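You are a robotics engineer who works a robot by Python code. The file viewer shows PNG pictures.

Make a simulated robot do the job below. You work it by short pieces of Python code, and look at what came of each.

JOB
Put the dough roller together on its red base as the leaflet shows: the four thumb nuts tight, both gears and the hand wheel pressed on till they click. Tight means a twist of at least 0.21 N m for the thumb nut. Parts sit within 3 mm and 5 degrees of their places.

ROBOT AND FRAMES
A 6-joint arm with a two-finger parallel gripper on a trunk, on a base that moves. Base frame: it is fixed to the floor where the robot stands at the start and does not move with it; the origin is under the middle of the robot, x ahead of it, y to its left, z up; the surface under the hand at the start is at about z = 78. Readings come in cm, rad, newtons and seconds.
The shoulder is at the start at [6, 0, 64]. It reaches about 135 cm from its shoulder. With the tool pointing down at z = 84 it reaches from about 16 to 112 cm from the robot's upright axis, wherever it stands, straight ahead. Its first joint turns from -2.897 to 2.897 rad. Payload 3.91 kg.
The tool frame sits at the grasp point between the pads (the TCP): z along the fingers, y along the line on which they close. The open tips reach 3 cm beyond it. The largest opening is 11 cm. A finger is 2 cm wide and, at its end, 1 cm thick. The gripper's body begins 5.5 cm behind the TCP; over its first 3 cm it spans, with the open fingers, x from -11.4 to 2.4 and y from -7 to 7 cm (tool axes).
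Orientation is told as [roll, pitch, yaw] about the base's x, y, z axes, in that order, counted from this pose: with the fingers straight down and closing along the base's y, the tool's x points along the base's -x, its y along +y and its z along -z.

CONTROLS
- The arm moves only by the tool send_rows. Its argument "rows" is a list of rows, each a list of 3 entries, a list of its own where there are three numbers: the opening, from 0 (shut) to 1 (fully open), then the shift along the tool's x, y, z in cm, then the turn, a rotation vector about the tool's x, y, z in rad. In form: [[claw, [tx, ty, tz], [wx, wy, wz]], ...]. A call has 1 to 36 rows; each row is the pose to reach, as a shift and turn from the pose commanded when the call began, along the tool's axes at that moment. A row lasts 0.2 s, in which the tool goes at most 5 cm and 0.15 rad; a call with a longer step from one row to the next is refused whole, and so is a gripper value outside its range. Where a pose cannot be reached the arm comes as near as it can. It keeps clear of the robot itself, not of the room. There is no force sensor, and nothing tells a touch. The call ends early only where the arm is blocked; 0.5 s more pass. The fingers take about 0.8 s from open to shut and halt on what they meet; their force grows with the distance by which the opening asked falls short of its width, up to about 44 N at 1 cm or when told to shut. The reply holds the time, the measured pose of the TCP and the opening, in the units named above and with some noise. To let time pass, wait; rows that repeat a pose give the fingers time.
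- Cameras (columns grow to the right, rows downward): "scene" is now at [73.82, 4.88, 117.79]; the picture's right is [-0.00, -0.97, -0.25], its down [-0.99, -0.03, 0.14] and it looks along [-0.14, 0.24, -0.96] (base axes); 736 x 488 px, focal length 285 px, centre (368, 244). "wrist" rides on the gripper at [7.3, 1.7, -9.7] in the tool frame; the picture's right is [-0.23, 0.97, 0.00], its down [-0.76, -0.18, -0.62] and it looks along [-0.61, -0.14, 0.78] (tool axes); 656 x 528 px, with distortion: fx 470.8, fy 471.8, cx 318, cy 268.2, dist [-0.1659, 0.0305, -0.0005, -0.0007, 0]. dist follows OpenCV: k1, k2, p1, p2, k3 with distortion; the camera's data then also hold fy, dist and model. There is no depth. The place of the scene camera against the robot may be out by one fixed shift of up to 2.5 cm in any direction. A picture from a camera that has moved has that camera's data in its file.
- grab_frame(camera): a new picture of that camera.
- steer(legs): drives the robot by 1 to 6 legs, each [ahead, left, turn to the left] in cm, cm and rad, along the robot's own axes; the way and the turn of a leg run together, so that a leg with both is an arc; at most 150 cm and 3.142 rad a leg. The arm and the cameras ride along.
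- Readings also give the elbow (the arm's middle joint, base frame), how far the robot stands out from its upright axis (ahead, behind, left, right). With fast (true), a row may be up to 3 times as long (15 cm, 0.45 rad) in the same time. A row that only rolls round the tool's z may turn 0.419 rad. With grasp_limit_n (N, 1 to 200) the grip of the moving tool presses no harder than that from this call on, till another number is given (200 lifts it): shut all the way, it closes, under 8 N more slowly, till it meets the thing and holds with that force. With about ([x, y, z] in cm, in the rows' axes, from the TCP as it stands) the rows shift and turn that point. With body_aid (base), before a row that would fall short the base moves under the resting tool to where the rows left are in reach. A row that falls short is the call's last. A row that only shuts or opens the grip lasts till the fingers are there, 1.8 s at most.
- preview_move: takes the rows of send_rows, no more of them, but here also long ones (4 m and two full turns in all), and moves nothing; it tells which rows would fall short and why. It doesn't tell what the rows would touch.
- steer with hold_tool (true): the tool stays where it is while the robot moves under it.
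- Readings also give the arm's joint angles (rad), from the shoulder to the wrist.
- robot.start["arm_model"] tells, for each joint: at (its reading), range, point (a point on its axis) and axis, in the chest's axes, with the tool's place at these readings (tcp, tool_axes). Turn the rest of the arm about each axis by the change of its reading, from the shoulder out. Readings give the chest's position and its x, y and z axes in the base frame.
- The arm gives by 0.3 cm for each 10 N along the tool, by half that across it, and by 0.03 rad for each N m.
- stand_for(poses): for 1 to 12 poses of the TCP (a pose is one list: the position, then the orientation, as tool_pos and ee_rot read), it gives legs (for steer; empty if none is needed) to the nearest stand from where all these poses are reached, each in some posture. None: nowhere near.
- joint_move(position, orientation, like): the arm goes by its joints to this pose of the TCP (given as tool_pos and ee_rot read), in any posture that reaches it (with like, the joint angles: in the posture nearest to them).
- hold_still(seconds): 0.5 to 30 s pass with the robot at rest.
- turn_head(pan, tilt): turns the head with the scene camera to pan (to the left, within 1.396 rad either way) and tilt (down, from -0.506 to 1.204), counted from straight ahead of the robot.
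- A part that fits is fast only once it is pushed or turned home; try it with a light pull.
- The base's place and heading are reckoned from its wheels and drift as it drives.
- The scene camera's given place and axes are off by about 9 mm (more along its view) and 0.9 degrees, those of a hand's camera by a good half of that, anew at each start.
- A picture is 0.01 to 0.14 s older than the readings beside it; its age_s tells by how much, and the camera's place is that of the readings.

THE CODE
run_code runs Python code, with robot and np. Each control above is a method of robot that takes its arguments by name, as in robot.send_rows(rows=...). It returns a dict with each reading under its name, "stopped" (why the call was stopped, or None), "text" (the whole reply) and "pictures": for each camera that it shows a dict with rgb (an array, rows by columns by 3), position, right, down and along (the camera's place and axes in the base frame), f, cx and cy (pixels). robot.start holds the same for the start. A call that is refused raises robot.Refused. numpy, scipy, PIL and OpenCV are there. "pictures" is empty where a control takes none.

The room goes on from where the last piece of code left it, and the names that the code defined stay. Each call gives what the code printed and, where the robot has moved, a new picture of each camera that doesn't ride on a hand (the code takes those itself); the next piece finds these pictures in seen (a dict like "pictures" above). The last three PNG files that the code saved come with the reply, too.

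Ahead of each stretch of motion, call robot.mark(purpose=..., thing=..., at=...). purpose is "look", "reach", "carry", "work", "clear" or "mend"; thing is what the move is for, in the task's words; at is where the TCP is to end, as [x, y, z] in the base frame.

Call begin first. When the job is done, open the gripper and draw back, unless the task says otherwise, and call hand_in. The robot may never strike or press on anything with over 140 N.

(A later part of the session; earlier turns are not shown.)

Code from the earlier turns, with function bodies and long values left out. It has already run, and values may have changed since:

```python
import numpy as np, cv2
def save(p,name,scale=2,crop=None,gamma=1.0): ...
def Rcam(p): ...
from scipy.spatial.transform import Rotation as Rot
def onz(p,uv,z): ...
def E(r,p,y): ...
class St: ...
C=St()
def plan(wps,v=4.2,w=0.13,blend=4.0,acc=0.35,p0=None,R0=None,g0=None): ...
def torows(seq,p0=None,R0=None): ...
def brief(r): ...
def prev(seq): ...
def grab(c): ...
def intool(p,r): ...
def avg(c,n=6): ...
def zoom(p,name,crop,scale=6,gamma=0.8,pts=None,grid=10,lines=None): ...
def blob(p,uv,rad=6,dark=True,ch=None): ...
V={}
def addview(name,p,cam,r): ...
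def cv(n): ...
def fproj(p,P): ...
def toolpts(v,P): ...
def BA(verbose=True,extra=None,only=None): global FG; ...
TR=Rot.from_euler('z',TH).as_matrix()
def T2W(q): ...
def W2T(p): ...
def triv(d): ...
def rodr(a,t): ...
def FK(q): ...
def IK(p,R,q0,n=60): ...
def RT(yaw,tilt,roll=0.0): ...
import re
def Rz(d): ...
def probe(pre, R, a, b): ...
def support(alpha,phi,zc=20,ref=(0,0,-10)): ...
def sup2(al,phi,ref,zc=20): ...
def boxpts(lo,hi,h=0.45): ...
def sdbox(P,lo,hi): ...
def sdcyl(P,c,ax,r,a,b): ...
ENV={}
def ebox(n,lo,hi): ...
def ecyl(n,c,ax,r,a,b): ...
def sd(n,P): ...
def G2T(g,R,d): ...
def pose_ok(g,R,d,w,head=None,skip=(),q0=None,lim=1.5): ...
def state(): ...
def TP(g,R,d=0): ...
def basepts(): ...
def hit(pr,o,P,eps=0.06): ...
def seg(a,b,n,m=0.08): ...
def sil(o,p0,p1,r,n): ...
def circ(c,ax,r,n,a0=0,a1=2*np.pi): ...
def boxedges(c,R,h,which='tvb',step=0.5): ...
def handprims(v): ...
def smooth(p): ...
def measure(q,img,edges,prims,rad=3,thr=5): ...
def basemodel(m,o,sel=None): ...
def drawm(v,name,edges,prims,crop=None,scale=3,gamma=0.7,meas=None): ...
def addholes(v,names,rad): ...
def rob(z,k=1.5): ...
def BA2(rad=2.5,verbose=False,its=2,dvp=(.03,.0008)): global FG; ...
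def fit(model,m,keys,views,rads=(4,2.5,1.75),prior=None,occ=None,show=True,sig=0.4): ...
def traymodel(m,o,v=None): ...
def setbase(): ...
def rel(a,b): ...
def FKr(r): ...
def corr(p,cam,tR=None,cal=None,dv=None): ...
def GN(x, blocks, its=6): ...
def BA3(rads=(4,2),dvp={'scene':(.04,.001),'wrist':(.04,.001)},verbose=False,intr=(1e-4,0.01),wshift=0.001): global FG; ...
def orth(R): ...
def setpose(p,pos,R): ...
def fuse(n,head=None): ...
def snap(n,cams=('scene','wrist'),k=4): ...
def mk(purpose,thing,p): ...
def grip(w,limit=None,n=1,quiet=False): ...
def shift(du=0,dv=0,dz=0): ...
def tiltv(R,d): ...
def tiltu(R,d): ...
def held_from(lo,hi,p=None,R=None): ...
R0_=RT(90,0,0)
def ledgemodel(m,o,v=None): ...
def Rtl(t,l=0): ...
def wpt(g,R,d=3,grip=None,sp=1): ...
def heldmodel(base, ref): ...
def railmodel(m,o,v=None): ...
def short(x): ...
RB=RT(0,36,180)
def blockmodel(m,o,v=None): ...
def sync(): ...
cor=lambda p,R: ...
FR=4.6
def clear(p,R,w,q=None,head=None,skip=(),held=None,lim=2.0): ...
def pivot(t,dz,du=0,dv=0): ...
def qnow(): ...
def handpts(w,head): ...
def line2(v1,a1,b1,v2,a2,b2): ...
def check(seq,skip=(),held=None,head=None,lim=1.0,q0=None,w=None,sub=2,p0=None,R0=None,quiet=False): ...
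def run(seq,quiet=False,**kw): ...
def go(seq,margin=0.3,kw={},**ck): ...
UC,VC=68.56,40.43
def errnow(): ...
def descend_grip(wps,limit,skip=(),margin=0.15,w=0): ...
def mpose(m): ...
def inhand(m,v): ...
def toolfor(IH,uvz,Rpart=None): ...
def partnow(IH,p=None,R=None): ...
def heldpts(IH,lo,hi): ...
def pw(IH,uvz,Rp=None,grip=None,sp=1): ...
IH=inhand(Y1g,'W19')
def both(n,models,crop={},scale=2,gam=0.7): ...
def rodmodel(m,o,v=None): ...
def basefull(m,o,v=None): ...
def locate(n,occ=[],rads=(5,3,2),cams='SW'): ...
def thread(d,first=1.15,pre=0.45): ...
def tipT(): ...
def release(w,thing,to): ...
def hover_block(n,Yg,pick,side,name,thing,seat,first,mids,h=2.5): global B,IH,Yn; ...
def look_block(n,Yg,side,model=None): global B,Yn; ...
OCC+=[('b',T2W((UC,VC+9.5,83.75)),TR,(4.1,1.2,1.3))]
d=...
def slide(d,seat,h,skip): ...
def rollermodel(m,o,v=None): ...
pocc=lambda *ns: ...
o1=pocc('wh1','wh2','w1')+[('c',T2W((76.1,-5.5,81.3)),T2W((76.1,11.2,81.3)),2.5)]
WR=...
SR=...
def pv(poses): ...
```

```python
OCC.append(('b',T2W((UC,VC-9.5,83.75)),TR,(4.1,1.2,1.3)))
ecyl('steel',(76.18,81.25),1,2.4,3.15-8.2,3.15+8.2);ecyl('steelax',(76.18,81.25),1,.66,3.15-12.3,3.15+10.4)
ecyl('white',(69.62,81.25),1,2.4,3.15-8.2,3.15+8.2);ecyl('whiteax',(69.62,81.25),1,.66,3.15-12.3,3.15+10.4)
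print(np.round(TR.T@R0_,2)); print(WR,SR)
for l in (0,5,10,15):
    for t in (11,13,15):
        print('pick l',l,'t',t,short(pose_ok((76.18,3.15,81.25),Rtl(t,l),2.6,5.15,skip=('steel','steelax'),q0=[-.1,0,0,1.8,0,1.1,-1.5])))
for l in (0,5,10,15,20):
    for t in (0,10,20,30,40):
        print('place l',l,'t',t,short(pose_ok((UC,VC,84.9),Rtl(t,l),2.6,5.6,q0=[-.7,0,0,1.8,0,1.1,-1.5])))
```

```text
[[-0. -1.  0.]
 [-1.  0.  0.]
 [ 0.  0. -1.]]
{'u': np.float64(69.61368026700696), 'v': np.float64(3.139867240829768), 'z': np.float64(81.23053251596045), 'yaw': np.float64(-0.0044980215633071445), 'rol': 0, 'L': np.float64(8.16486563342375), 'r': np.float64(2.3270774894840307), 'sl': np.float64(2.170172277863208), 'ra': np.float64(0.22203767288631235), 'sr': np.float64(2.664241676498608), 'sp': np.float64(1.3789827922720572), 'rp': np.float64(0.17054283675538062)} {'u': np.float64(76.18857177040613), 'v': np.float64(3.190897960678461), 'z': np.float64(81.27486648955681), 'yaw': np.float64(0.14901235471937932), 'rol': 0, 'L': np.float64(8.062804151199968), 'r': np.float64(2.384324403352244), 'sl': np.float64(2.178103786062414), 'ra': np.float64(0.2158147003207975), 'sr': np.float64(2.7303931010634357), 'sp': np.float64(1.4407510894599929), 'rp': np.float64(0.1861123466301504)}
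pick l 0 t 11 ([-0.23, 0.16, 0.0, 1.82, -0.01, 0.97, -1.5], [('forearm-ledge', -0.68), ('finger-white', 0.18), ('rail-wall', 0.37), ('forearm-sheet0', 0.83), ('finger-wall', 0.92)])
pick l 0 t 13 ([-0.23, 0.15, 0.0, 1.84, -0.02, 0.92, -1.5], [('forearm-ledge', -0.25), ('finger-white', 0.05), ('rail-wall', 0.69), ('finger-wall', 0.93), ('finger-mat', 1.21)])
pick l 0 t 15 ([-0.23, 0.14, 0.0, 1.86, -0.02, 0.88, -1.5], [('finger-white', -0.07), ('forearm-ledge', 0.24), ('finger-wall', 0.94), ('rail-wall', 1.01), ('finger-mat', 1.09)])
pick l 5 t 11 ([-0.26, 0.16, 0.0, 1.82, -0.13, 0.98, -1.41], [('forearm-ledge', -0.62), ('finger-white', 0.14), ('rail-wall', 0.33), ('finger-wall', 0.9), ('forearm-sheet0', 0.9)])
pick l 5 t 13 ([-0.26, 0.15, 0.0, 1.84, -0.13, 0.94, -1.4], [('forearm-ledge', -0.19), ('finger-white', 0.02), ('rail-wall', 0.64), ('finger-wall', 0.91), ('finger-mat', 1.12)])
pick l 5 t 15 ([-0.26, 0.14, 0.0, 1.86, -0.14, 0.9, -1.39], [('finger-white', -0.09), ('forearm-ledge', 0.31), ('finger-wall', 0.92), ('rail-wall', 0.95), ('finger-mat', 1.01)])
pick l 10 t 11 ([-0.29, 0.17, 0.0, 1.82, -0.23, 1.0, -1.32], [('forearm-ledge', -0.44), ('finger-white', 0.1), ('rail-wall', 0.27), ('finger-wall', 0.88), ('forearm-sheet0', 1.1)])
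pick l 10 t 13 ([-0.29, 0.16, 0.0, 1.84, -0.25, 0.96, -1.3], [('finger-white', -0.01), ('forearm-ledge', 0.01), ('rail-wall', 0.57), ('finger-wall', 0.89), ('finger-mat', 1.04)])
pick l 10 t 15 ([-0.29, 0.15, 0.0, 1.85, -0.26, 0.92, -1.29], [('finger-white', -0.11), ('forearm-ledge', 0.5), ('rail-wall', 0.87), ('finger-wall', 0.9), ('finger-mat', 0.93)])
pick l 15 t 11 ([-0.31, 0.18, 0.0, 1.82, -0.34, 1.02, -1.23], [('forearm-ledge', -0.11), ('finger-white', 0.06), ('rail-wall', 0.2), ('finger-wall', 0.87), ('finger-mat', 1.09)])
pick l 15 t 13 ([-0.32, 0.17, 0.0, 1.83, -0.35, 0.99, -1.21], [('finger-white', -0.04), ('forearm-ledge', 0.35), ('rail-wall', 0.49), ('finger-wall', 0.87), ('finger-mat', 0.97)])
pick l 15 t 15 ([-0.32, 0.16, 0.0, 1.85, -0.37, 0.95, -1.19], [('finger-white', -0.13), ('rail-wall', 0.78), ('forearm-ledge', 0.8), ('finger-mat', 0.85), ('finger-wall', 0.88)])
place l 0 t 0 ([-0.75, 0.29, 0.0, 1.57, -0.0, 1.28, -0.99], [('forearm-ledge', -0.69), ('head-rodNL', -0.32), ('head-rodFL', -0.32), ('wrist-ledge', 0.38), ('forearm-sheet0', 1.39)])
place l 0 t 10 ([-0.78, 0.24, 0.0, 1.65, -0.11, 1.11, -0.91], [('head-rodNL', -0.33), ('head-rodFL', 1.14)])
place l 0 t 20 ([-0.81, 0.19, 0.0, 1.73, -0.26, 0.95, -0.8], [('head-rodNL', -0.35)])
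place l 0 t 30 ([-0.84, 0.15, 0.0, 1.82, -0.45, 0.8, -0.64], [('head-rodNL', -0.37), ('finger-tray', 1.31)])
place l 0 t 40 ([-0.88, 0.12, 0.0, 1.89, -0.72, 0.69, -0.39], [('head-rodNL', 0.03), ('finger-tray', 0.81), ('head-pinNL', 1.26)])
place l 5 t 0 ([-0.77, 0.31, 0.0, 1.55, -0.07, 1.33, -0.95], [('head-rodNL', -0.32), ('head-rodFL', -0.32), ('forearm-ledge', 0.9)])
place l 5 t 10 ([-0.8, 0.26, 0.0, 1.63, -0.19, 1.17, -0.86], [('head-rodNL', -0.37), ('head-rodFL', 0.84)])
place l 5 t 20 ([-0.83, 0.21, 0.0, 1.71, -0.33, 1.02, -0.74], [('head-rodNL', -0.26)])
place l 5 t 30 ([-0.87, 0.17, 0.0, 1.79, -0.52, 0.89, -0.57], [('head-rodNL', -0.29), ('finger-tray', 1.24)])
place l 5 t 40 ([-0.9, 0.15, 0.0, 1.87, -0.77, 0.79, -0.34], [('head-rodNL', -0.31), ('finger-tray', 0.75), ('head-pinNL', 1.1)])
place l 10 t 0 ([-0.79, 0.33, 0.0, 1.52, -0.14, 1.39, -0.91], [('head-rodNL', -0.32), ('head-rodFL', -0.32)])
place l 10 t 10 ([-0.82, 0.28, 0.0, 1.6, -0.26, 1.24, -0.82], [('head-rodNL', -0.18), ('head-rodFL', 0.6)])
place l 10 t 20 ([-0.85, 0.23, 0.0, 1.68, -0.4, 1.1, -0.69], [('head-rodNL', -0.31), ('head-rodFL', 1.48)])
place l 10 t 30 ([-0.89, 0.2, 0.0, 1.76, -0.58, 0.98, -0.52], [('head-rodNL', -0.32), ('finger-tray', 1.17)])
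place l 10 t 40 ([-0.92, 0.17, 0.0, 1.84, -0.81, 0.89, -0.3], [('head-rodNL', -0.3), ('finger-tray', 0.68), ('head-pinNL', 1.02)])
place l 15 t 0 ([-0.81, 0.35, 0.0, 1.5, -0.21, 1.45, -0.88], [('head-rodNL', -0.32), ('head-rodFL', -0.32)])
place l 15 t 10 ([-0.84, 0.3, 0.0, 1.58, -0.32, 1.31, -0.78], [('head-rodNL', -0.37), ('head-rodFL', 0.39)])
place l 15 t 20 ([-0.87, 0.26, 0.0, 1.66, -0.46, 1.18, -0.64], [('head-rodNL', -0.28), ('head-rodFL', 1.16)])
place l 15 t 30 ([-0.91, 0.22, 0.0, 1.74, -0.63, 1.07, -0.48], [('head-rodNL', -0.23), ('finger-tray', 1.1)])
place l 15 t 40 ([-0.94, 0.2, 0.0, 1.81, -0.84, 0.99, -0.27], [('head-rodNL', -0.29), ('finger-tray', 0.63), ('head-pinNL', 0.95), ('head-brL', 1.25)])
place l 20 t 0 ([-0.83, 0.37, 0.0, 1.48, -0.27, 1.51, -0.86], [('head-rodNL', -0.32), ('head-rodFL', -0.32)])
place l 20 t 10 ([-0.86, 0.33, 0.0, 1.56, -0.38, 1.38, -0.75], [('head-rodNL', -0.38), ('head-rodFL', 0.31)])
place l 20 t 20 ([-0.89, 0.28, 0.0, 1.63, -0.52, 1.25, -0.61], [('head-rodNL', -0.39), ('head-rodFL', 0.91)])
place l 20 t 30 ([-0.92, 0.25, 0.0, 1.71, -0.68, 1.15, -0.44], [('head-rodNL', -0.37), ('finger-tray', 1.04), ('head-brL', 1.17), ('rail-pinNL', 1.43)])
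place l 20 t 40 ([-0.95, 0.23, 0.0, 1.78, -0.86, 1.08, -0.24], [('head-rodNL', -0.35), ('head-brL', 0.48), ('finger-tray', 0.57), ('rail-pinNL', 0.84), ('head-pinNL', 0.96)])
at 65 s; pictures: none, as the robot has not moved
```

```python
for l in (-8,-12,-16,-20):
    for t in (10,12,14):
        print('pick l',l,'t',t,short(pose_ok((76.18,3.15,81.25),Rtl(t,l),2.6,5.15,skip=('steel','steelax'),q0=[-.1,0,0,1.8,0,1.1,-1.5])))
for l in (-8,-12,-16,-20):
    for t in (10,20,30,40):
        print('place l',l,'t',t,short(pose_ok((UC,VC,84.9),Rtl(t,l),2.6,5.6,q0=[-.7,0,0,1.8,0,1.1,-1.5])))
print(robot.start['arm_model'])
```

```text
pick l -8 t 10 ([-0.18, 0.17, 0.0, 1.82, 0.16, 0.99, -1.65], [('forearm-ledge', -0.75), ('rail-wall', 0.14), ('finger-white', 0.18), ('forearm-sheet0', 0.79), ('finger-wall', 0.87)])
pick l -8 t 12 ([-0.18, 0.16, 0.0, 1.84, 0.17, 0.95, -1.66], [('forearm-ledge', -0.3), ('finger-white', 0.06), ('rail-wall', 0.44), ('finger-wall', 0.89), ('finger-mat', 1.13)])
pick l -8 t 14 ([-0.18, 0.14, 0.0, 1.85, 0.17, 0.9, -1.67], [('finger-white', -0.05), ('forearm-ledge', 0.16), ('rail-wall', 0.75), ('finger-wall', 0.9), ('finger-mat', 1.02)])
pick l -12 t 10 ([-0.15, 0.17, 0.0, 1.82, 0.25, 0.99, -1.72], [('forearm-ledge', -0.53), ('rail-wall', 0.1), ('finger-white', 0.14), ('finger-wall', 0.85), ('forearm-sheet0', 1.0)])
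pick l -12 t 12 ([-0.15, 0.16, 0.0, 1.84, 0.26, 0.95, -1.73], [('forearm-ledge', -0.08), ('finger-white', 0.03), ('rail-wall', 0.39), ('finger-wall', 0.88), ('finger-mat', 1.07)])
pick l -12 t 14 ([-0.15, 0.15, 0.0, 1.86, 0.27, 0.91, -1.75], [('finger-white', -0.07), ('forearm-ledge', 0.36), ('rail-wall', 0.69), ('finger-wall', 0.89), ('finger-mat', 0.95)])
pick l -16 t 10 ([-0.13, 0.17, 0.0, 1.82, 0.34, 1.01, -1.79], [('forearm-ledge', -0.21), ('rail-wall', 0.05), ('finger-white', 0.11), ('finger-wall', 0.83), ('finger-mat', 1.13)])
pick l -16 t 12 ([-0.13, 0.16, 0.0, 1.84, 0.35, 0.97, -1.81], [('finger-white', 0.0), ('forearm-ledge', 0.19), ('rail-wall', 0.33), ('finger-wall', 0.87), ('finger-mat', 1.01)])
pick l -16 t 14 ([-0.13, 0.15, 0.0, 1.86, 0.36, 0.93, -1.83], [('finger-white', -0.09), ('rail-wall', 0.62), ('forearm-ledge', 0.65), ('finger-wall', 0.87), ('finger-mat', 0.9)])
pick l -20 t 10 ([-0.11, 0.18, 0.0, 1.83, 0.42, 1.03, -1.86], [('rail-wall', -0.01), ('finger-white', 0.07), ('forearm-ledge', 0.14), ('finger-wall', 0.81), ('finger-mat', 1.07)])
pick l -20 t 12 ([-0.11, 0.17, 0.0, 1.84, 0.44, 0.99, -1.88], [('finger-white', -0.02), ('rail-wall', 0.26), ('forearm-ledge', 0.56), ('finger-wall', 0.85), ('finger-mat', 0.96)])
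pick l -20 t 14 ([-0.1, 0.16, 0.0, 1.86, 0.45, 0.95, -1.9], [('finger-white', -0.11), ('rail-wall', 0.54), ('finger-mat', 0.84), ('finger-wall', 0.86), ('forearm-ledge', 1.01)])
place l -8 t 10 ([-0.74, 0.21, 0.0, 1.69, 0.03, 1.02, -1.02], [('cam-rodNR', 0.84), ('head-rodNL', 0.87), ('forearm-ledge', 1.22)])
place l -8 t 20 ([-0.77, 0.16, 0.0, 1.78, -0.11, 0.84, -0.93], [('cam-rodNR', 0.76), ('head-rodNL', 0.87)])
place l -8 t 30 ([-0.8, 0.12, 0.0, 1.86, -0.3, 0.67, -0.78], [('head-rodNL', 0.92), ('finger-tray', 1.19)])
place l -8 t 40 ([-0.83, 0.09, 0.0, 1.93, -0.6, 0.54, -0.52], [('finger-tray', 0.71), ('head-rodNL', 1.43)])
place l -12 t 10 ([-0.72, 0.2, 0.0, 1.72, 0.11, 0.97, -1.08], [('cam-rodNR', 0.29), ('forearm-ledge', 1.24)])
place l -12 t 20 ([-0.75, 0.15, 0.0, 1.8, -0.02, 0.79, -1.01], [('cam-rodNR', 0.28)])
place l -12 t 30 ([-0.78, 0.11, 0.0, 1.87, -0.2, 0.62, -0.88], [('finger-tray', 1.14)])
place l -12 t 40 ([-0.81, 0.08, 0.0, 1.95, -0.5, 0.46, -0.62], [('finger-tray', 0.66)])
place l -16 t 10 ([-0.7, 0.19, 0.0, 1.74, 0.19, 0.94, -1.15], [('cam-rodNR', -0.15), ('forearm-ledge', 1.3)])
place l -16 t 20 ([-0.73, 0.14, 0.0, 1.81, 0.08, 0.75, -1.1], [('cam-rodNR', 0.09)])
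place l -16 t 30 ([-0.76, 0.1, 0.0, 1.89, -0.08, 0.56, -1.0], [('finger-tray', 1.09), ('cam-rodNR', 1.23)])
place l -16 t 40 ([-0.79, 0.07, 0.0, 1.97, -0.37, 0.39, -0.75], [('finger-tray', 0.61), ('rail-pinNR', 1.43)])
place l -20 t 10 ([-0.68, 0.18, 0.0, 1.76, 0.28, 0.9, -1.23], [('cam-rodNR', -0.15), ('forearm-ledge', 1.42)])
place l -20 t 20 ([-0.71, 0.13, 0.0, 1.83, 0.19, 0.71, -1.21], [('cam-rodNR', -0.21)])
place l -20 t 30 ([-0.74, 0.09, 0.0, 1.91, 0.07, 0.52, -1.14], [('cam-rodNR', 0.9), ('finger-tray', 1.04), ('rail-pinNR', 1.43)])
place l -20 t 40 ([-0.76, 0.07, 0.0, 1.99, -0.19, 0.33, -0.94], [('finger-tray', 0.57), ('rail-pinNR', 0.84), ('rail-postNR', 1.22)])
{'at': [-0.02827, 0.01292, 0.0, 1.36677, -0.00035, 1.75964, 0.02827], 'range': [[-2.86234, 2.86234], [-1.46608, 2.05949], [0.0, 0.0], [0.03491, 2.56563], [-2.86234, 2.86234], [-2.00713, 2.00713], [-3.00197, 3.00197]], 'point': [[-0.15, 0.0, -14.93], [-0.19, 0.0, 0.07], [-0.02, 0.0, 17.85], [5.02, 0.15, 59.3], [21.3, 0.61, 67.22], [57.8, 1.64, 74.39], [57.83, 1.64, 67.39]], 'axis': [[0.003, 0.0001, -1.0], [-0.0283, 0.9996, 0.0], [0.0, 0.0, 0.0], [-0.0283, 0.9996, 0.0], [0.9808, 0.0278, 0.1929], [-0.0283, 0.9996, -0.0003], [0.0052, -0.0002, -1.0]], 'slides': [False, False, False, False, False, False, False], 'tcp': [57.9, 1.64, 53.89], 'tool_axes': [[-1.0, -0.0001, -0.0052], [-0.0001, 1.0, -0.0002], [0.0052, -0.0002, -1.0]]}
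at 65 s; pictures: none, as the robot has not moved
```

```python
def corr_map(l,w,d=2.6):
    c=np.array((76.18,3.15,81.25))
    for h in (0,.25,.5,.75,1,1.5,2,2.5,3,4,5):
        row=[]
        for t in (10,12,14,16,18,20,23,26,30):
            g=c+h*np.array([-np.sin(np.radians(t)),0,np.cos(np.radians(t))])
            q,cl=pose_ok(g,Rtl(t,l),d,w,skip=('steel','steelax'),q0=[-.1,0,0,1.8,0,1.1,-1.5])
            D=dict(cl);row.append('%5.2f/%5.2f/%4.2f'%(min(D.get(('forearm','ledge'),1.5),1.5),D.get(('finger','white'),1.5),D.get(('rail','wall'),1.5)))
        print(h,' | '.join(row))
corr_map(-20,5.15)
```

```text
0  0.14/ 0.07/-0.01 |  0.56/-0.02/0.26 |  1.01/-0.11/0.54 |  1.48/-0.18/0.82 |  1.50/-0.25/1.10 |  1.50/-0.32/1.39 |  1.50/-0.45/1.50 |  1.50/-0.59/1.50 |  1.50/-0.80/1.50
0.25 -0.04/ 0.15/0.03 |  0.37/ 0.04/0.31 |  0.84/-0.07/0.60 |  1.30/-0.16/0.89 |  1.50/-0.25/1.18 |  1.50/-0.32/1.48 |  1.50/-0.45/1.50 |  1.50/-0.59/1.50 |  1.50/-0.80/1.50
0.5 -0.21/ 0.25/0.07 |  0.19/ 0.12/0.36 |  0.65/-0.00/0.66 |  1.13/-0.12/0.95 |  1.50/-0.23/1.26 |  1.50/-0.32/1.50 |  1.50/-0.45/1.50 |  1.50/-0.59/1.50 |  1.50/-0.80/1.50
0.75 -0.42/ 0.37/0.12 |  0.01/ 0.23/0.41 |  0.46/ 0.08/0.72 |  0.97/-0.05/1.02 |  1.46/-0.18/1.33 |  1.50/-0.29/1.50 |  1.50/-0.45/1.50 |  1.50/-0.59/1.50 |  1.50/-0.80/1.50
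1 -0.62/ 0.48/0.16 | -0.16/ 0.35/0.47 |  0.28/ 0.19/0.78 |  0.77/ 0.04/1.09 |  1.29/-0.10/1.41 |  1.50/-0.24/1.50 |  1.50/-0.43/1.50 |  1.50/-0.59/1.50 |  1.50/-0.80/1.50
1.5 -1.00/ 0.48/0.25 | -0.56/ 0.43/0.57 | -0.07/ 0.38/0.90 |  0.41/ 0.29/1.23 |  0.94/ 0.11/1.50 |  1.50/-0.06/1.50 |  1.50/-0.30/1.50 |  1.50/-0.54/1.50 |  1.50/-0.80/1.50
2 -1.36/ 0.48/0.33 | -0.94/ 0.43/0.67 | -0.47/ 0.38/1.02 |  0.06/ 0.32/1.37 |  0.58/ 0.25/1.50 |  1.15/ 0.18/1.50 |  1.50/-0.08/1.50 |  1.50/-0.36/1.50 |  1.50/-0.71/1.50
2.5 -1.78/ 0.54/0.42 | -1.30/ 0.46/0.78 | -0.85/ 0.38/1.14 | -0.33/ 0.32/1.50 |  0.23/ 0.25/1.50 |  0.79/ 0.18/1.50 |  1.50/ 0.05/1.50 |  1.50/-0.09/1.50 |  1.50/-0.50/1.50
3 -2.18/ 0.68/0.51 | -1.72/ 0.56/0.88 | -1.21/ 0.46/1.26 | -0.71/ 0.35/1.50 | -0.16/ 0.26/1.50 |  0.45/ 0.18/1.50 |  1.50/ 0.05/1.50 |  1.50/-0.09/1.50 |  1.50/-0.30/1.50
4 -2.96/ 1.16/0.68 | -2.48/ 0.99/1.09 | -2.02/ 0.83/1.50 | -1.49/ 0.67/1.50 | -0.86/ 0.52/1.50 | -0.13/ 0.36/1.50 |  1.08/ 0.14/1.50 |  1.50/-0.06/1.50 |  1.50/-0.30/1.50
5 -3.79/ 1.50/0.86 | -3.35/ 1.50/1.30 | -2.83/ 1.44/1.50 | -2.21/ 1.25/1.50 | -1.41/ 1.05/1.50 | -0.55/ 0.86/1.50 |  0.81/ 0.57/1.50 |  1.50/ 0.28/1.50 |  1.50/-0.10/1.50
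at 65 s; pictures: none, as the robot has not moved
```

```python
LN=-20
def rg(h,t,c=(76.18,3.15,81.25),grip=None,sp=1,l=None,d=2.6):
    g=np.array(c)+h*np.array([-np.sin(np.radians(t)),0,np.cos(np.radians(t))]);return wpt(g,Rtl(t,LN if l is None else l),d,grip,sp)
t=tipT()
def slerp(Ra,Rb,f): return Ra@Rot.from_rotvec(f*Rot.from_matrix(Ra.T@Rb).as_rotvec()).as_matrix()
s1=plan([wpt(t+[-1.6,0,3.2],RB,sp=.6),wpt(t+[-5,0,6.5],RB),wpt(t+[-6.5,-4,8.5],slerp(RB,Rtl(32,LN),.12))])
check(s1,lim=1.5)
wps=[wpt(t+[-1.6,0,3.2],RB,sp=.6),wpt(t+[-5,0,6.5],RB),wpt((61,21,92),slerp(RB,Rtl(32,LN),.3),grip=4/11),rg(10,33,grip=5.15/11),rg(3.4,22,sp=.5)]
s=plan(wps,blend=3)
check(s,lim=1.5)
```

```text
7 rows; q end [-0.74 -0.14  0.    2.01 -0.4   0.78 -2.17] margins [2.07 1.33 0.56 2.3  1.22 0.8 ] min|q5| 0.65 max dq 0.05 
  near: ['finger-brR 0.55@0', 'rail-rodNR 0.92@0', 'finger-pedR 0.93@0', 'finger-pinNR 1.20@0', 'finger-rodNR 1.23@0']
20 rows; q end [-0.1   0.08  0.    1.91  0.5   0.85 -1.98] margins [2.07 1.28 0.52 2.29 1.15 0.8 ] min|q5| 0.65 max dq 0.1 
  near: ['finger-white 0.04@19', 'finger-brR 0.55@0', 'forearm-ledge 0.94@19', 'rail-rodNR 0.97@0', 'finger-pedR 1.02@0', 'finger-rodNR 1.21@2', 'finger-pinNR 1.22@0', 'finger-steel 1.29@19']
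at 65 s; pictures: none, as the robot has not moved
```

```python
def nf(uf,zf,t,vc=3.15,w=5.15,grip=None,sp=1,l=None):
    """near fingertip (mid) at uf,zf"""
    R=Rtl(t,LN if l is None else l);Rt=TR.T@R;tip=np.array([uf,0,zf])-Rt[:,1]*(w/2+0.5)*np.sign(-Rt[0,1]);g=tip-0.4*Rt[:,2];g[1]=vc
    return wpt(g,R,2.6,grip,sp)
p,R,_,_=rg(0,12);Rt=TR.T@R;print(W2T(p)+3*Rt[:,2]+Rt[:,1]*3.075*np.sign(-Rt[0,1]))
for zf in (80.2,80.7,81.2,82,83,84,85,87):
    best=[]
    for t in np.arange(11,40,1.):
        for uf in np.arange(72.4,73.41,0.05):
            p,R,_,_=nf(uf,zf,t)
            D=clear(p,R,5.15,None,None,('steelax','whiteax'),None,1.0)
            a=min(D.get(('finger','white'),1),D.get(('finger','steel'),1))
            best.append((t,uf,a))
    out=[]
    for t in np.arange(11,40,1.):
        b=max([x for x in best if x[0]==t],key=lambda x:x[2]);p,R,_,_=nf(b[1],zf,t);q,e=IK(p,R,[-.1,0,0,1.8,0.4,1,-1.8])
        D=clear(p,R,5.15,q,None,(),None,1.5);L=D.get(('forearm','ledge'),1.5)
        if L>0.3 and len(out)<4: out.append((t,round(b[1],2),b[2],L))
    print(zf,out)
```

```text
[73.25  3.29 80.24]
80.2 [(np.float64(11.0), np.float64(73.35), 0.09, 0.38), (np.float64(12.0), np.float64(73.35), 0.05, 0.56), (np.float64(13.0), np.float64(73.4), 0.05, 0.71), (np.float64(14.0), np.float64(73.4), 0.02, 0.91)]
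80.7 [(np.float64(13.0), np.float64(73.2), 0.1, 0.39), (np.float64(14.0), np.float64(73.25), 0.09, 0.55), (np.float64(15.0), np.float64(73.25), 0.06, 0.74), (np.float64(16.0), np.float64(73.3), 0.03, 0.93)]
81.2 [(np.float64(15.0), np.float64(73.0), 0.18, 0.43), (np.float64(16.0), np.float64(73.05), 0.17, 0.6), (np.float64(17.0), np.float64(73.05), 0.13, 0.81), (np.float64(18.0), np.float64(73.1), 0.11, 1.02)]
82 [(np.float64(18.0), np.float64(72.85), 0.39, 0.4), (np.float64(19.0), np.float64(72.85), 0.39, 0.63), (np.float64(20.0), np.float64(72.85), 0.38, 0.85), (np.float64(21.0), np.float64(72.85), 0.37, 1.08)]
83 [(np.float64(22.0), np.float64(72.85), 0.74, 0.47), (np.float64(23.0), np.float64(72.85), 0.75, 0.77), (np.float64(24.0), np.float64(72.85), 0.75, 1.08), (np.float64(25.0), np.float64(72.85), 0.76, 1.4)]
84 [(np.float64(24.0), np.float64(72.55), 1, 0.56), (np.float64(25.0), np.float64(72.55), 1, 0.91), (np.float64(26.0), np.float64(72.55), 1, 1.27), (np.float64(27.0), np.float64(72.55), 1, 1.5)]
85 [(np.float64(25.0), np.float64(72.4), 1, 0.46), (np.float64(26.0), np.float64(72.4), 1, 0.84), (np.float64(27.0), np.float64(72.4), 1, 1.22), (np.float64(28.0), np.float64(72.4), 1, 1.5)]
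87 [(np.float64(27.0), np.float64(72.4), 1, 0.57), (np.float64(28.0), np.float64(72.4), 1, 0.95), (np.float64(29.0), np.float64(72.4), 1, 1.33), (np.float64(30.0), np.float64(72.4), 1, 1.5)]
at 65 s; pictures: none, as the robot has not moved
```

```python
t=tipT()
wps=[wpt(t+[-1.6,0,3.2],RB,sp=.6),wpt(t+[-5,0,6.5],RB),wpt((61,21,92),slerp(RB,Rtl(32,LN),.3),grip=4/11),nf(71.2,88.5,32,grip=5.15/11),nf(72.85,83.4,25,sp=.5)]
s=plan(wps,blend=3)
m=check(s,lim=1.5)
assert m>0.5
mk('reach','steel roller',rg(0,12)[0])
run(s)
snap(26)
SR2=dict(SR,ra=0.65,rp=0.45,L=8.2,r=2.4);WR2=dict(WR,ra=0.65,rp=0.45,L=8.2,r=2.4)
both(26,[(rollermodel,SR2),(rollermodel,WR2)])
```

```text
20 rows; q end [-0.1   0.07  0.    1.92  0.53  0.81 -2.02] margins [2.08 1.29 0.53 2.3  1.2  0.8 ] min|q5| 0.65 max dq 0.09 
  near: ['finger-brR 0.55@0', 'finger-white 0.93@19', 'rail-rodNR 0.96@0', 'finger-steel 0.98@19', 'finger-pedR 1.00@0', 'forearm-ledge 1.11@19', 'finger-pinNR 1.21@0', 'finger-rodNR 1.23@0']
t 70.3 TCP [74.27  2.1  87.13] open 5.1 err [-0.18 -0.16 -0.12] [0.004, -0.002, 0.001] q [-0.101, 0.061, 0.0, 1.929, 0.539, 0.808, -2.023] [0.0, -0.4, -0.005]
snap 26 TCP(table) [74.35  2.13 87.15] meas-cmd(table) [-0.09 -0.14 -0.1 ] [0.0041, -0.0025, 0.0]
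at 70 s; pictures: scene, a.png, b.png
```

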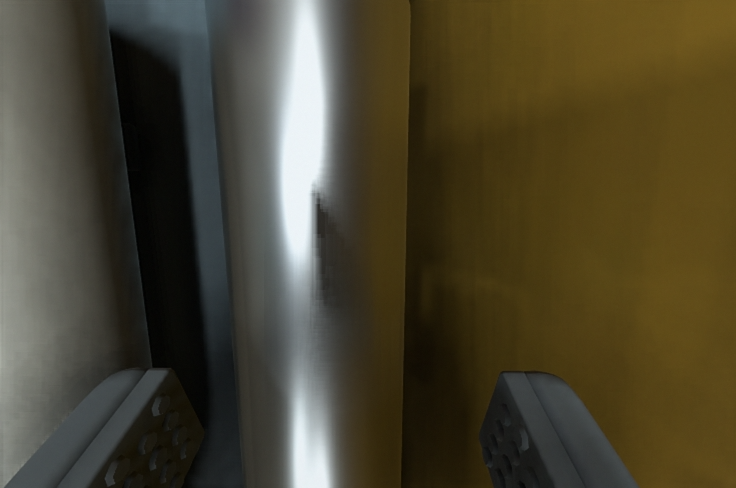

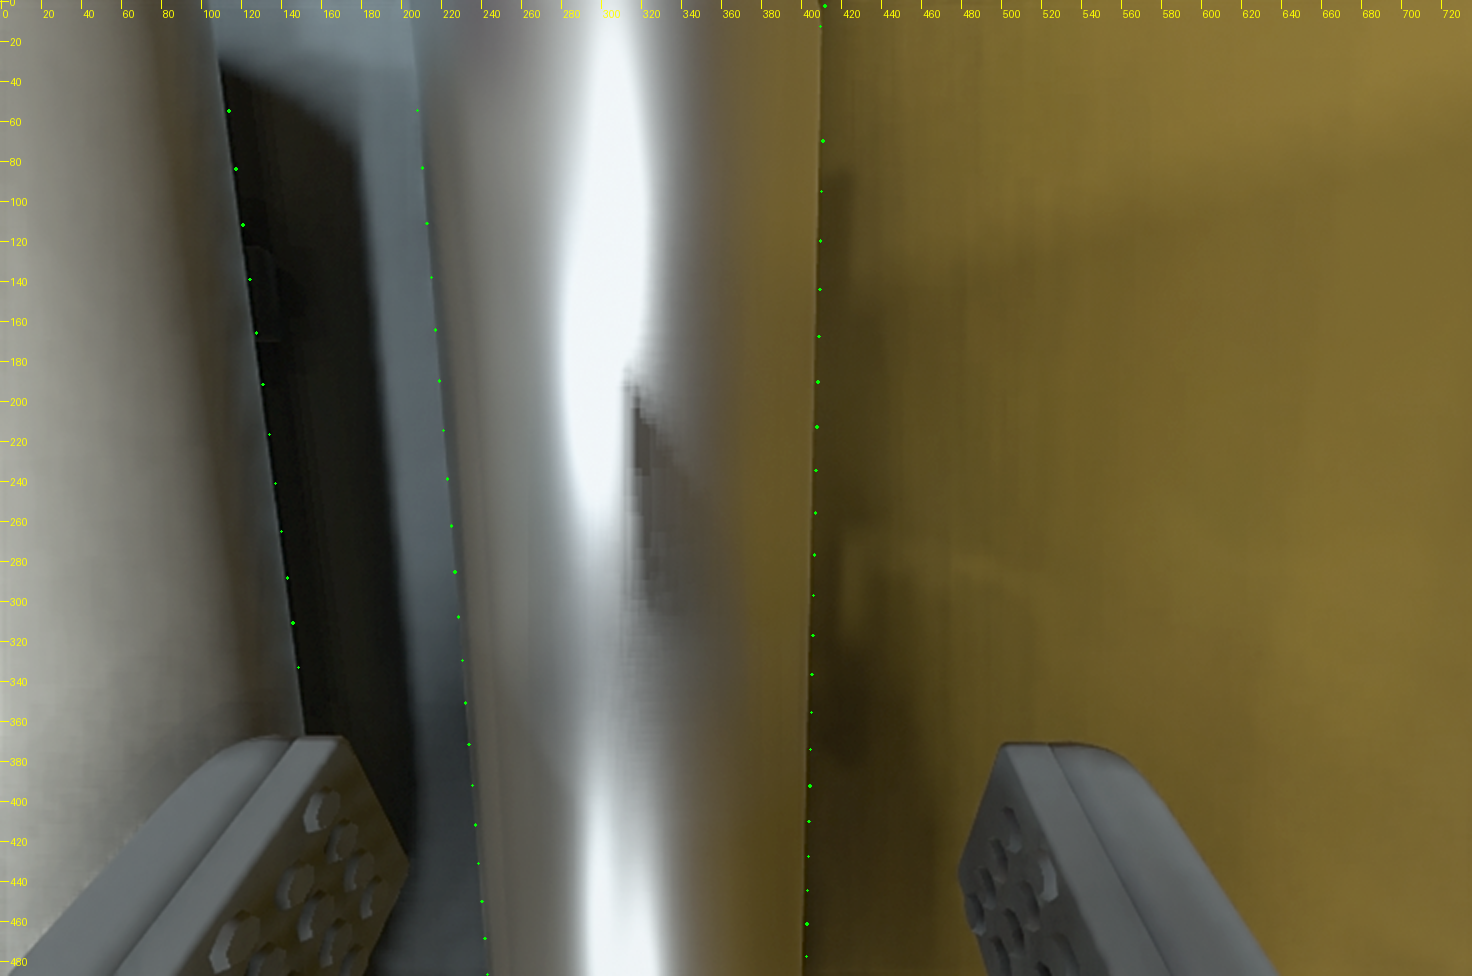

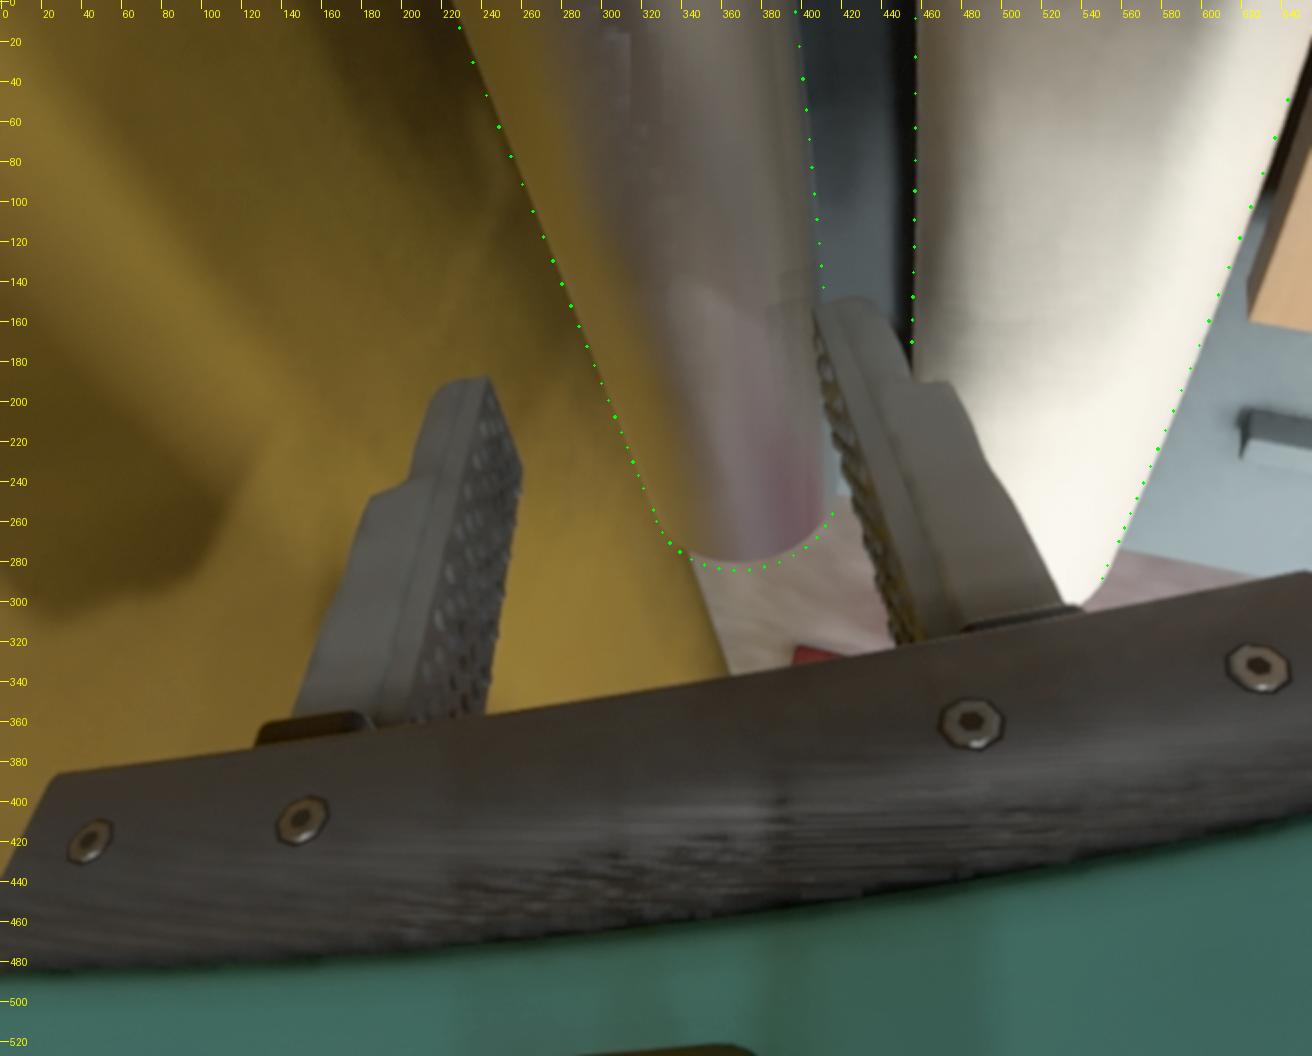

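```python
SR3=fit(rollermodel,SR2,['u','v','z','yaw','r'],['S26','W26'],rads=(5,3,2),prior={'z':(81.25,.05),'r':(2.4,.03),'v':(3.17,.2)},occ=rollermodel(WR2,np.zeros(3))[1])
WR3=fit(rollermodel,WR2,['u','z','yaw','r'],['S26','W26'],rads=(5,3,2),prior={'z':(81.25,.05),'r':(2.4,.03)},occ=rollermodel(SR3,np.zeros(3))[1])
both(26,[(rollermodel,SR3),(rollermodel,WR3)],crop={'W':(280,100,480,320),'S':(180,0,480,200)},scale=5)
print(list(V.keys()))
```

```text
{'u': (76.174, 0.009), 'v': (2.896, 0.042), 'z': (81.225, 0.027), 'yaw': (0.013, 0.055), 'r': (2.391, 0.009)} [('S26', 40, 0.18), ('W26', 40, 0.28)]
{'u': (69.587, 0.005), 'z': (81.243, 0.023), 'yaw': (0.057, 0.071), 'r': (2.406, 0.004)} [('S26', 12, 0.13), ('W26', 33, 0.09)]
['S0', 'W0', 'S1', 'S2', 'S3', 'W3', 'S4', 'S5', 'W5', 'S6', 'W6', 'S7', 'W7', 'S8', 'W8', 'S9', 'W9', 'S10', 'W10', 'S11', 'W11', 'S12', 'W12', 'S13', 'W13', 'S14', 'W14', 'S15', 'W15', 'S16', 'W16', 'S17', 'W17', 'S18', 'W18', 'S19', 'W19', 'S20', 'W20', 'S21', 'W21', 'S22', 'W22', 'S23', 'W23', 'S24', 'W24', 'S25', 'W25', 'S26', 'W26']
at 70 s; pictures: a.png, b.png
```

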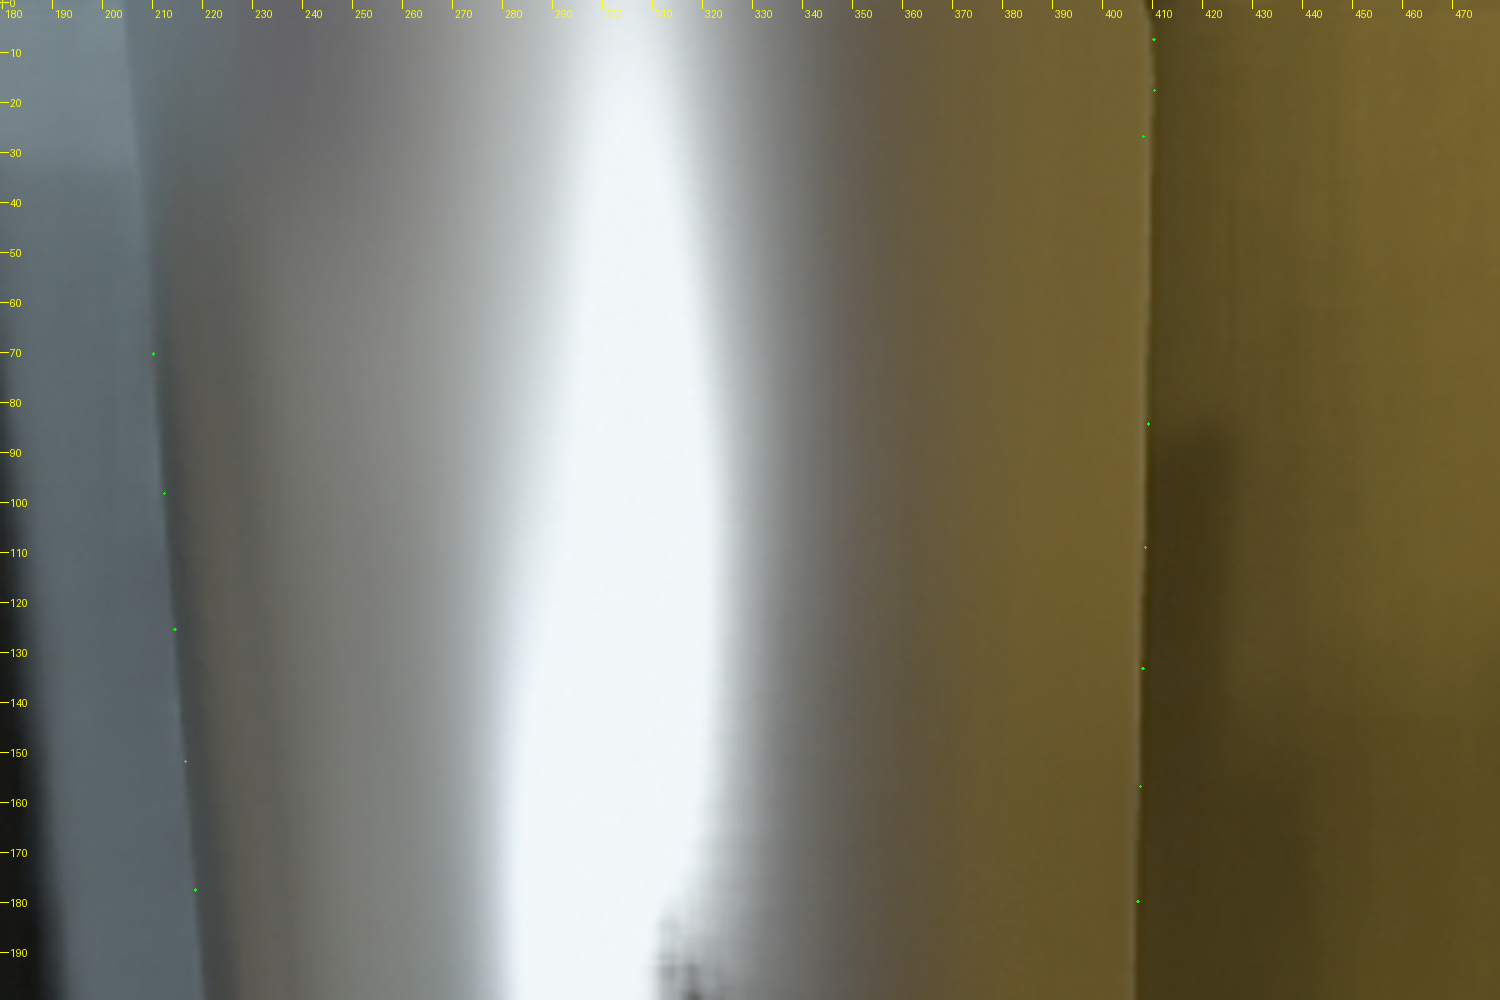

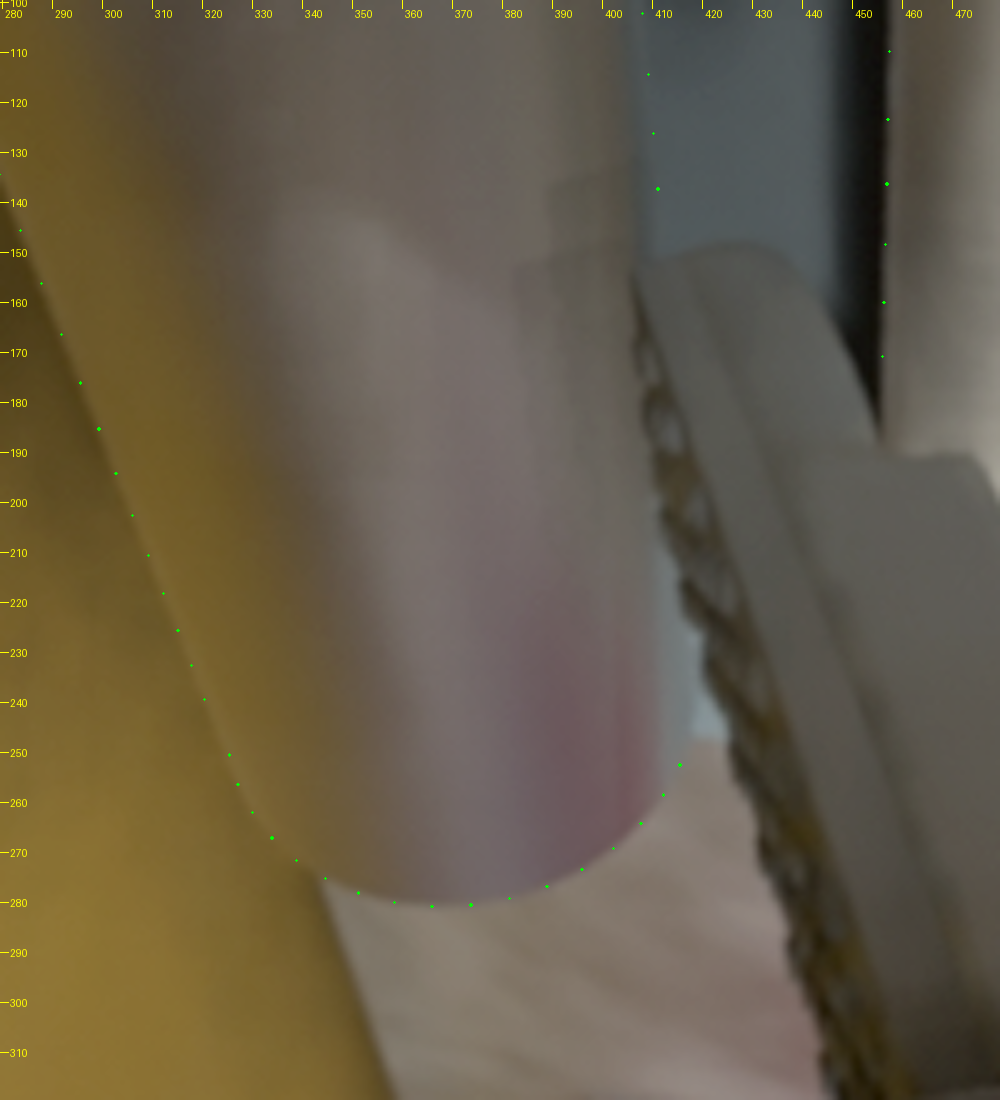

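```python
def inview(v,P):
    q=cv(v);P=np.atleast_2d(P);c=(P-q['position'])@Rcam(q)
    px=fproj(q,P);H,W=q['rgb'].shape[:2]
    return [(int(a),int(b),round(float(d),1)) if d>0 and 0<a<W and 0<b<H and np.hypot(*cc[:2])<2*d else None for (a,b),d,cc in zip(px,c[:,2],c)]
for v in V:
    try:
        r=inview(v,[T2W((76.18,11.3,81.25)),T2W((76.18,-5,81.25))])
        if any(r): print(v,r,np.round(W2T(cv(v)['position']),1))
    except Exception as e: print(v,e)
```

```text
S0 [(306, 217, 40.1), (423, 198, 35.6)] [ 75.5  -7.4 117.9]
W0 [(553, 63, 43.6), (401, 116, 47.5)] [ 56.6  -6.3 128. ]
S1 [(221, 43, 31.8), (364, 10, 28.9)] [ 70.5  -8.4 118. ]
S2 [(396, 232, 53.2), (486, 236, 51.8)] [ 48.7  11.8 127.1]
S4 [(365, 246, 53.5), (452, 245, 53.5)] [ 49.1  10.7 127.4]
S5 [(688, 299, 26.8), (721, 417, 30.9)] [ 56.7  37.5 105.5]
S18 [(358, 352, 29.2), (199, 351, 29.3)] [45.  12.4 83.6]
S19 [(356, 401, 26.1), (178, 400, 26.2)] [46.4 12.5 79.1]
S22 [(405, 403, 26.0), (228, 401, 26.2)] [46.4  8.1 79.1]
S23 [(71, 145, 18.7), None] [62.  30.8 95. ]
W23 [(628, 31, 26.4), None] [ 66.   29.5 111.1]
S26 [(314, 12, 7.1), None] [74.1  6.7 89. ]
W26 [(371, 241, 23.9), None] [70.  -8.8 93.1]
at 70 s; pictures: none, as the robot has not moved
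```

```python
m=dict(SR3,v=3.15,L=8.2)
for v,f,crop in (('S0','a.png',(270,160,470,260)),('W0','b.png',(350,20,590,150)),('S19','c.png',(120,340,400,440))):
    o=cv(v)['position'];e=[];pr=[]
    for mm in (m,dict(WR3,v=3.15)):
        a,b=rollermodel(mm,o);e+=a;pr+=b
    drawm(v,f,e,pr,crop=crop,scale=6)
```

```text
at 70 s; pictures: a.png, b.png, c.png
```

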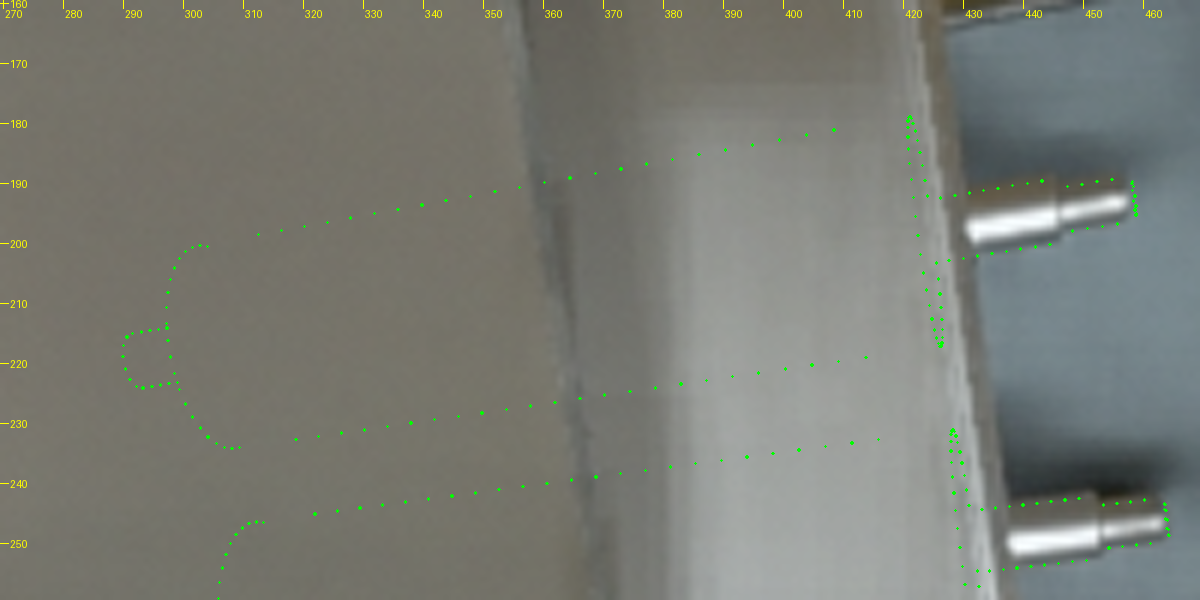

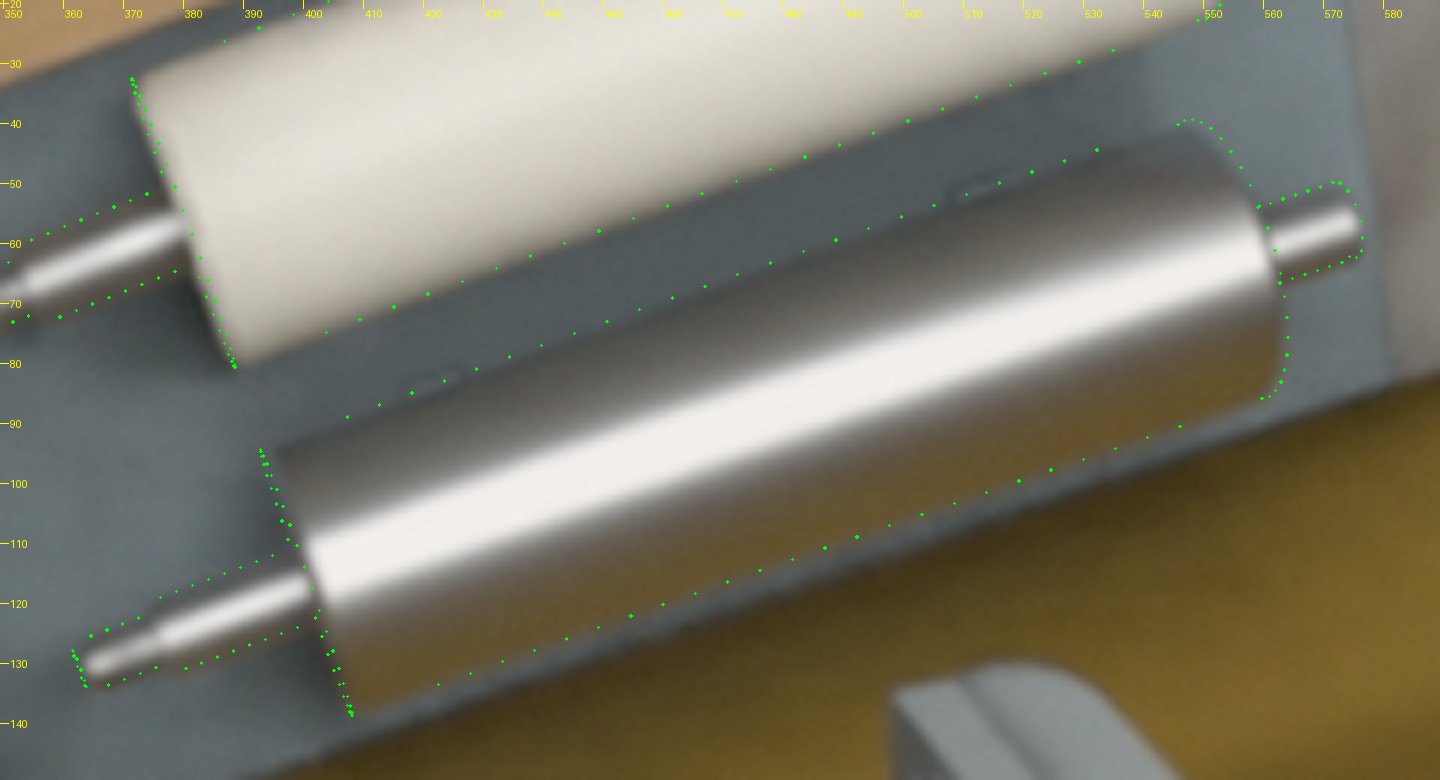

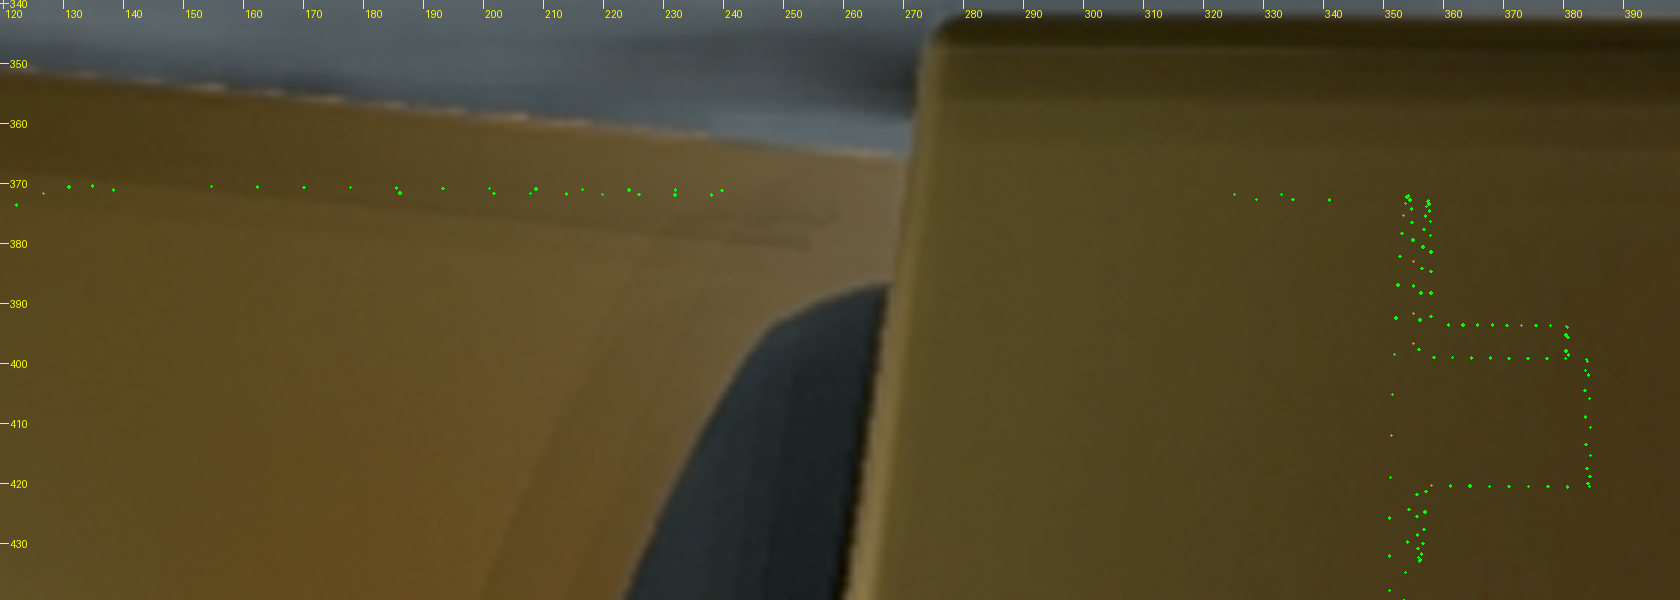

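```python
for phi in (90,-90):
    for al in (90,78,70):
        try: sup2(al,phi,(0,0,0),zc=18)
        except Exception as e: print(phi,al,e)
```

```text
90 90 (0, 0, 0) [ 0. -1.  0.] None row 2: joint 6 at its end (1 is at the shoulder); short by 8.0 cm and 2.182
90 78 (0, 0, 0) [ 0.   -0.98  0.21] None row 2: joint 6 at its end (1 is at the shoulder); short by 8.0 cm and 2.182
90 70 (0, 0, 0) [ 0.   -0.94  0.34] None row 2: joint 6 at its end (1 is at the shoulder); short by 8.0 cm and 2.182
-90 90 (0, 0, 0) [0. 1. 0.] None row 5: joint 3 at its end (1 is at the shoulder); short by 15.1 cm and 0.0
-90 78 (0, 0, 0) [0.   0.98 0.21] 4.0 
-90 70 (0, 0, 0) [0.   0.94 0.34] 4.0
at 70 s; pictures: scene
```

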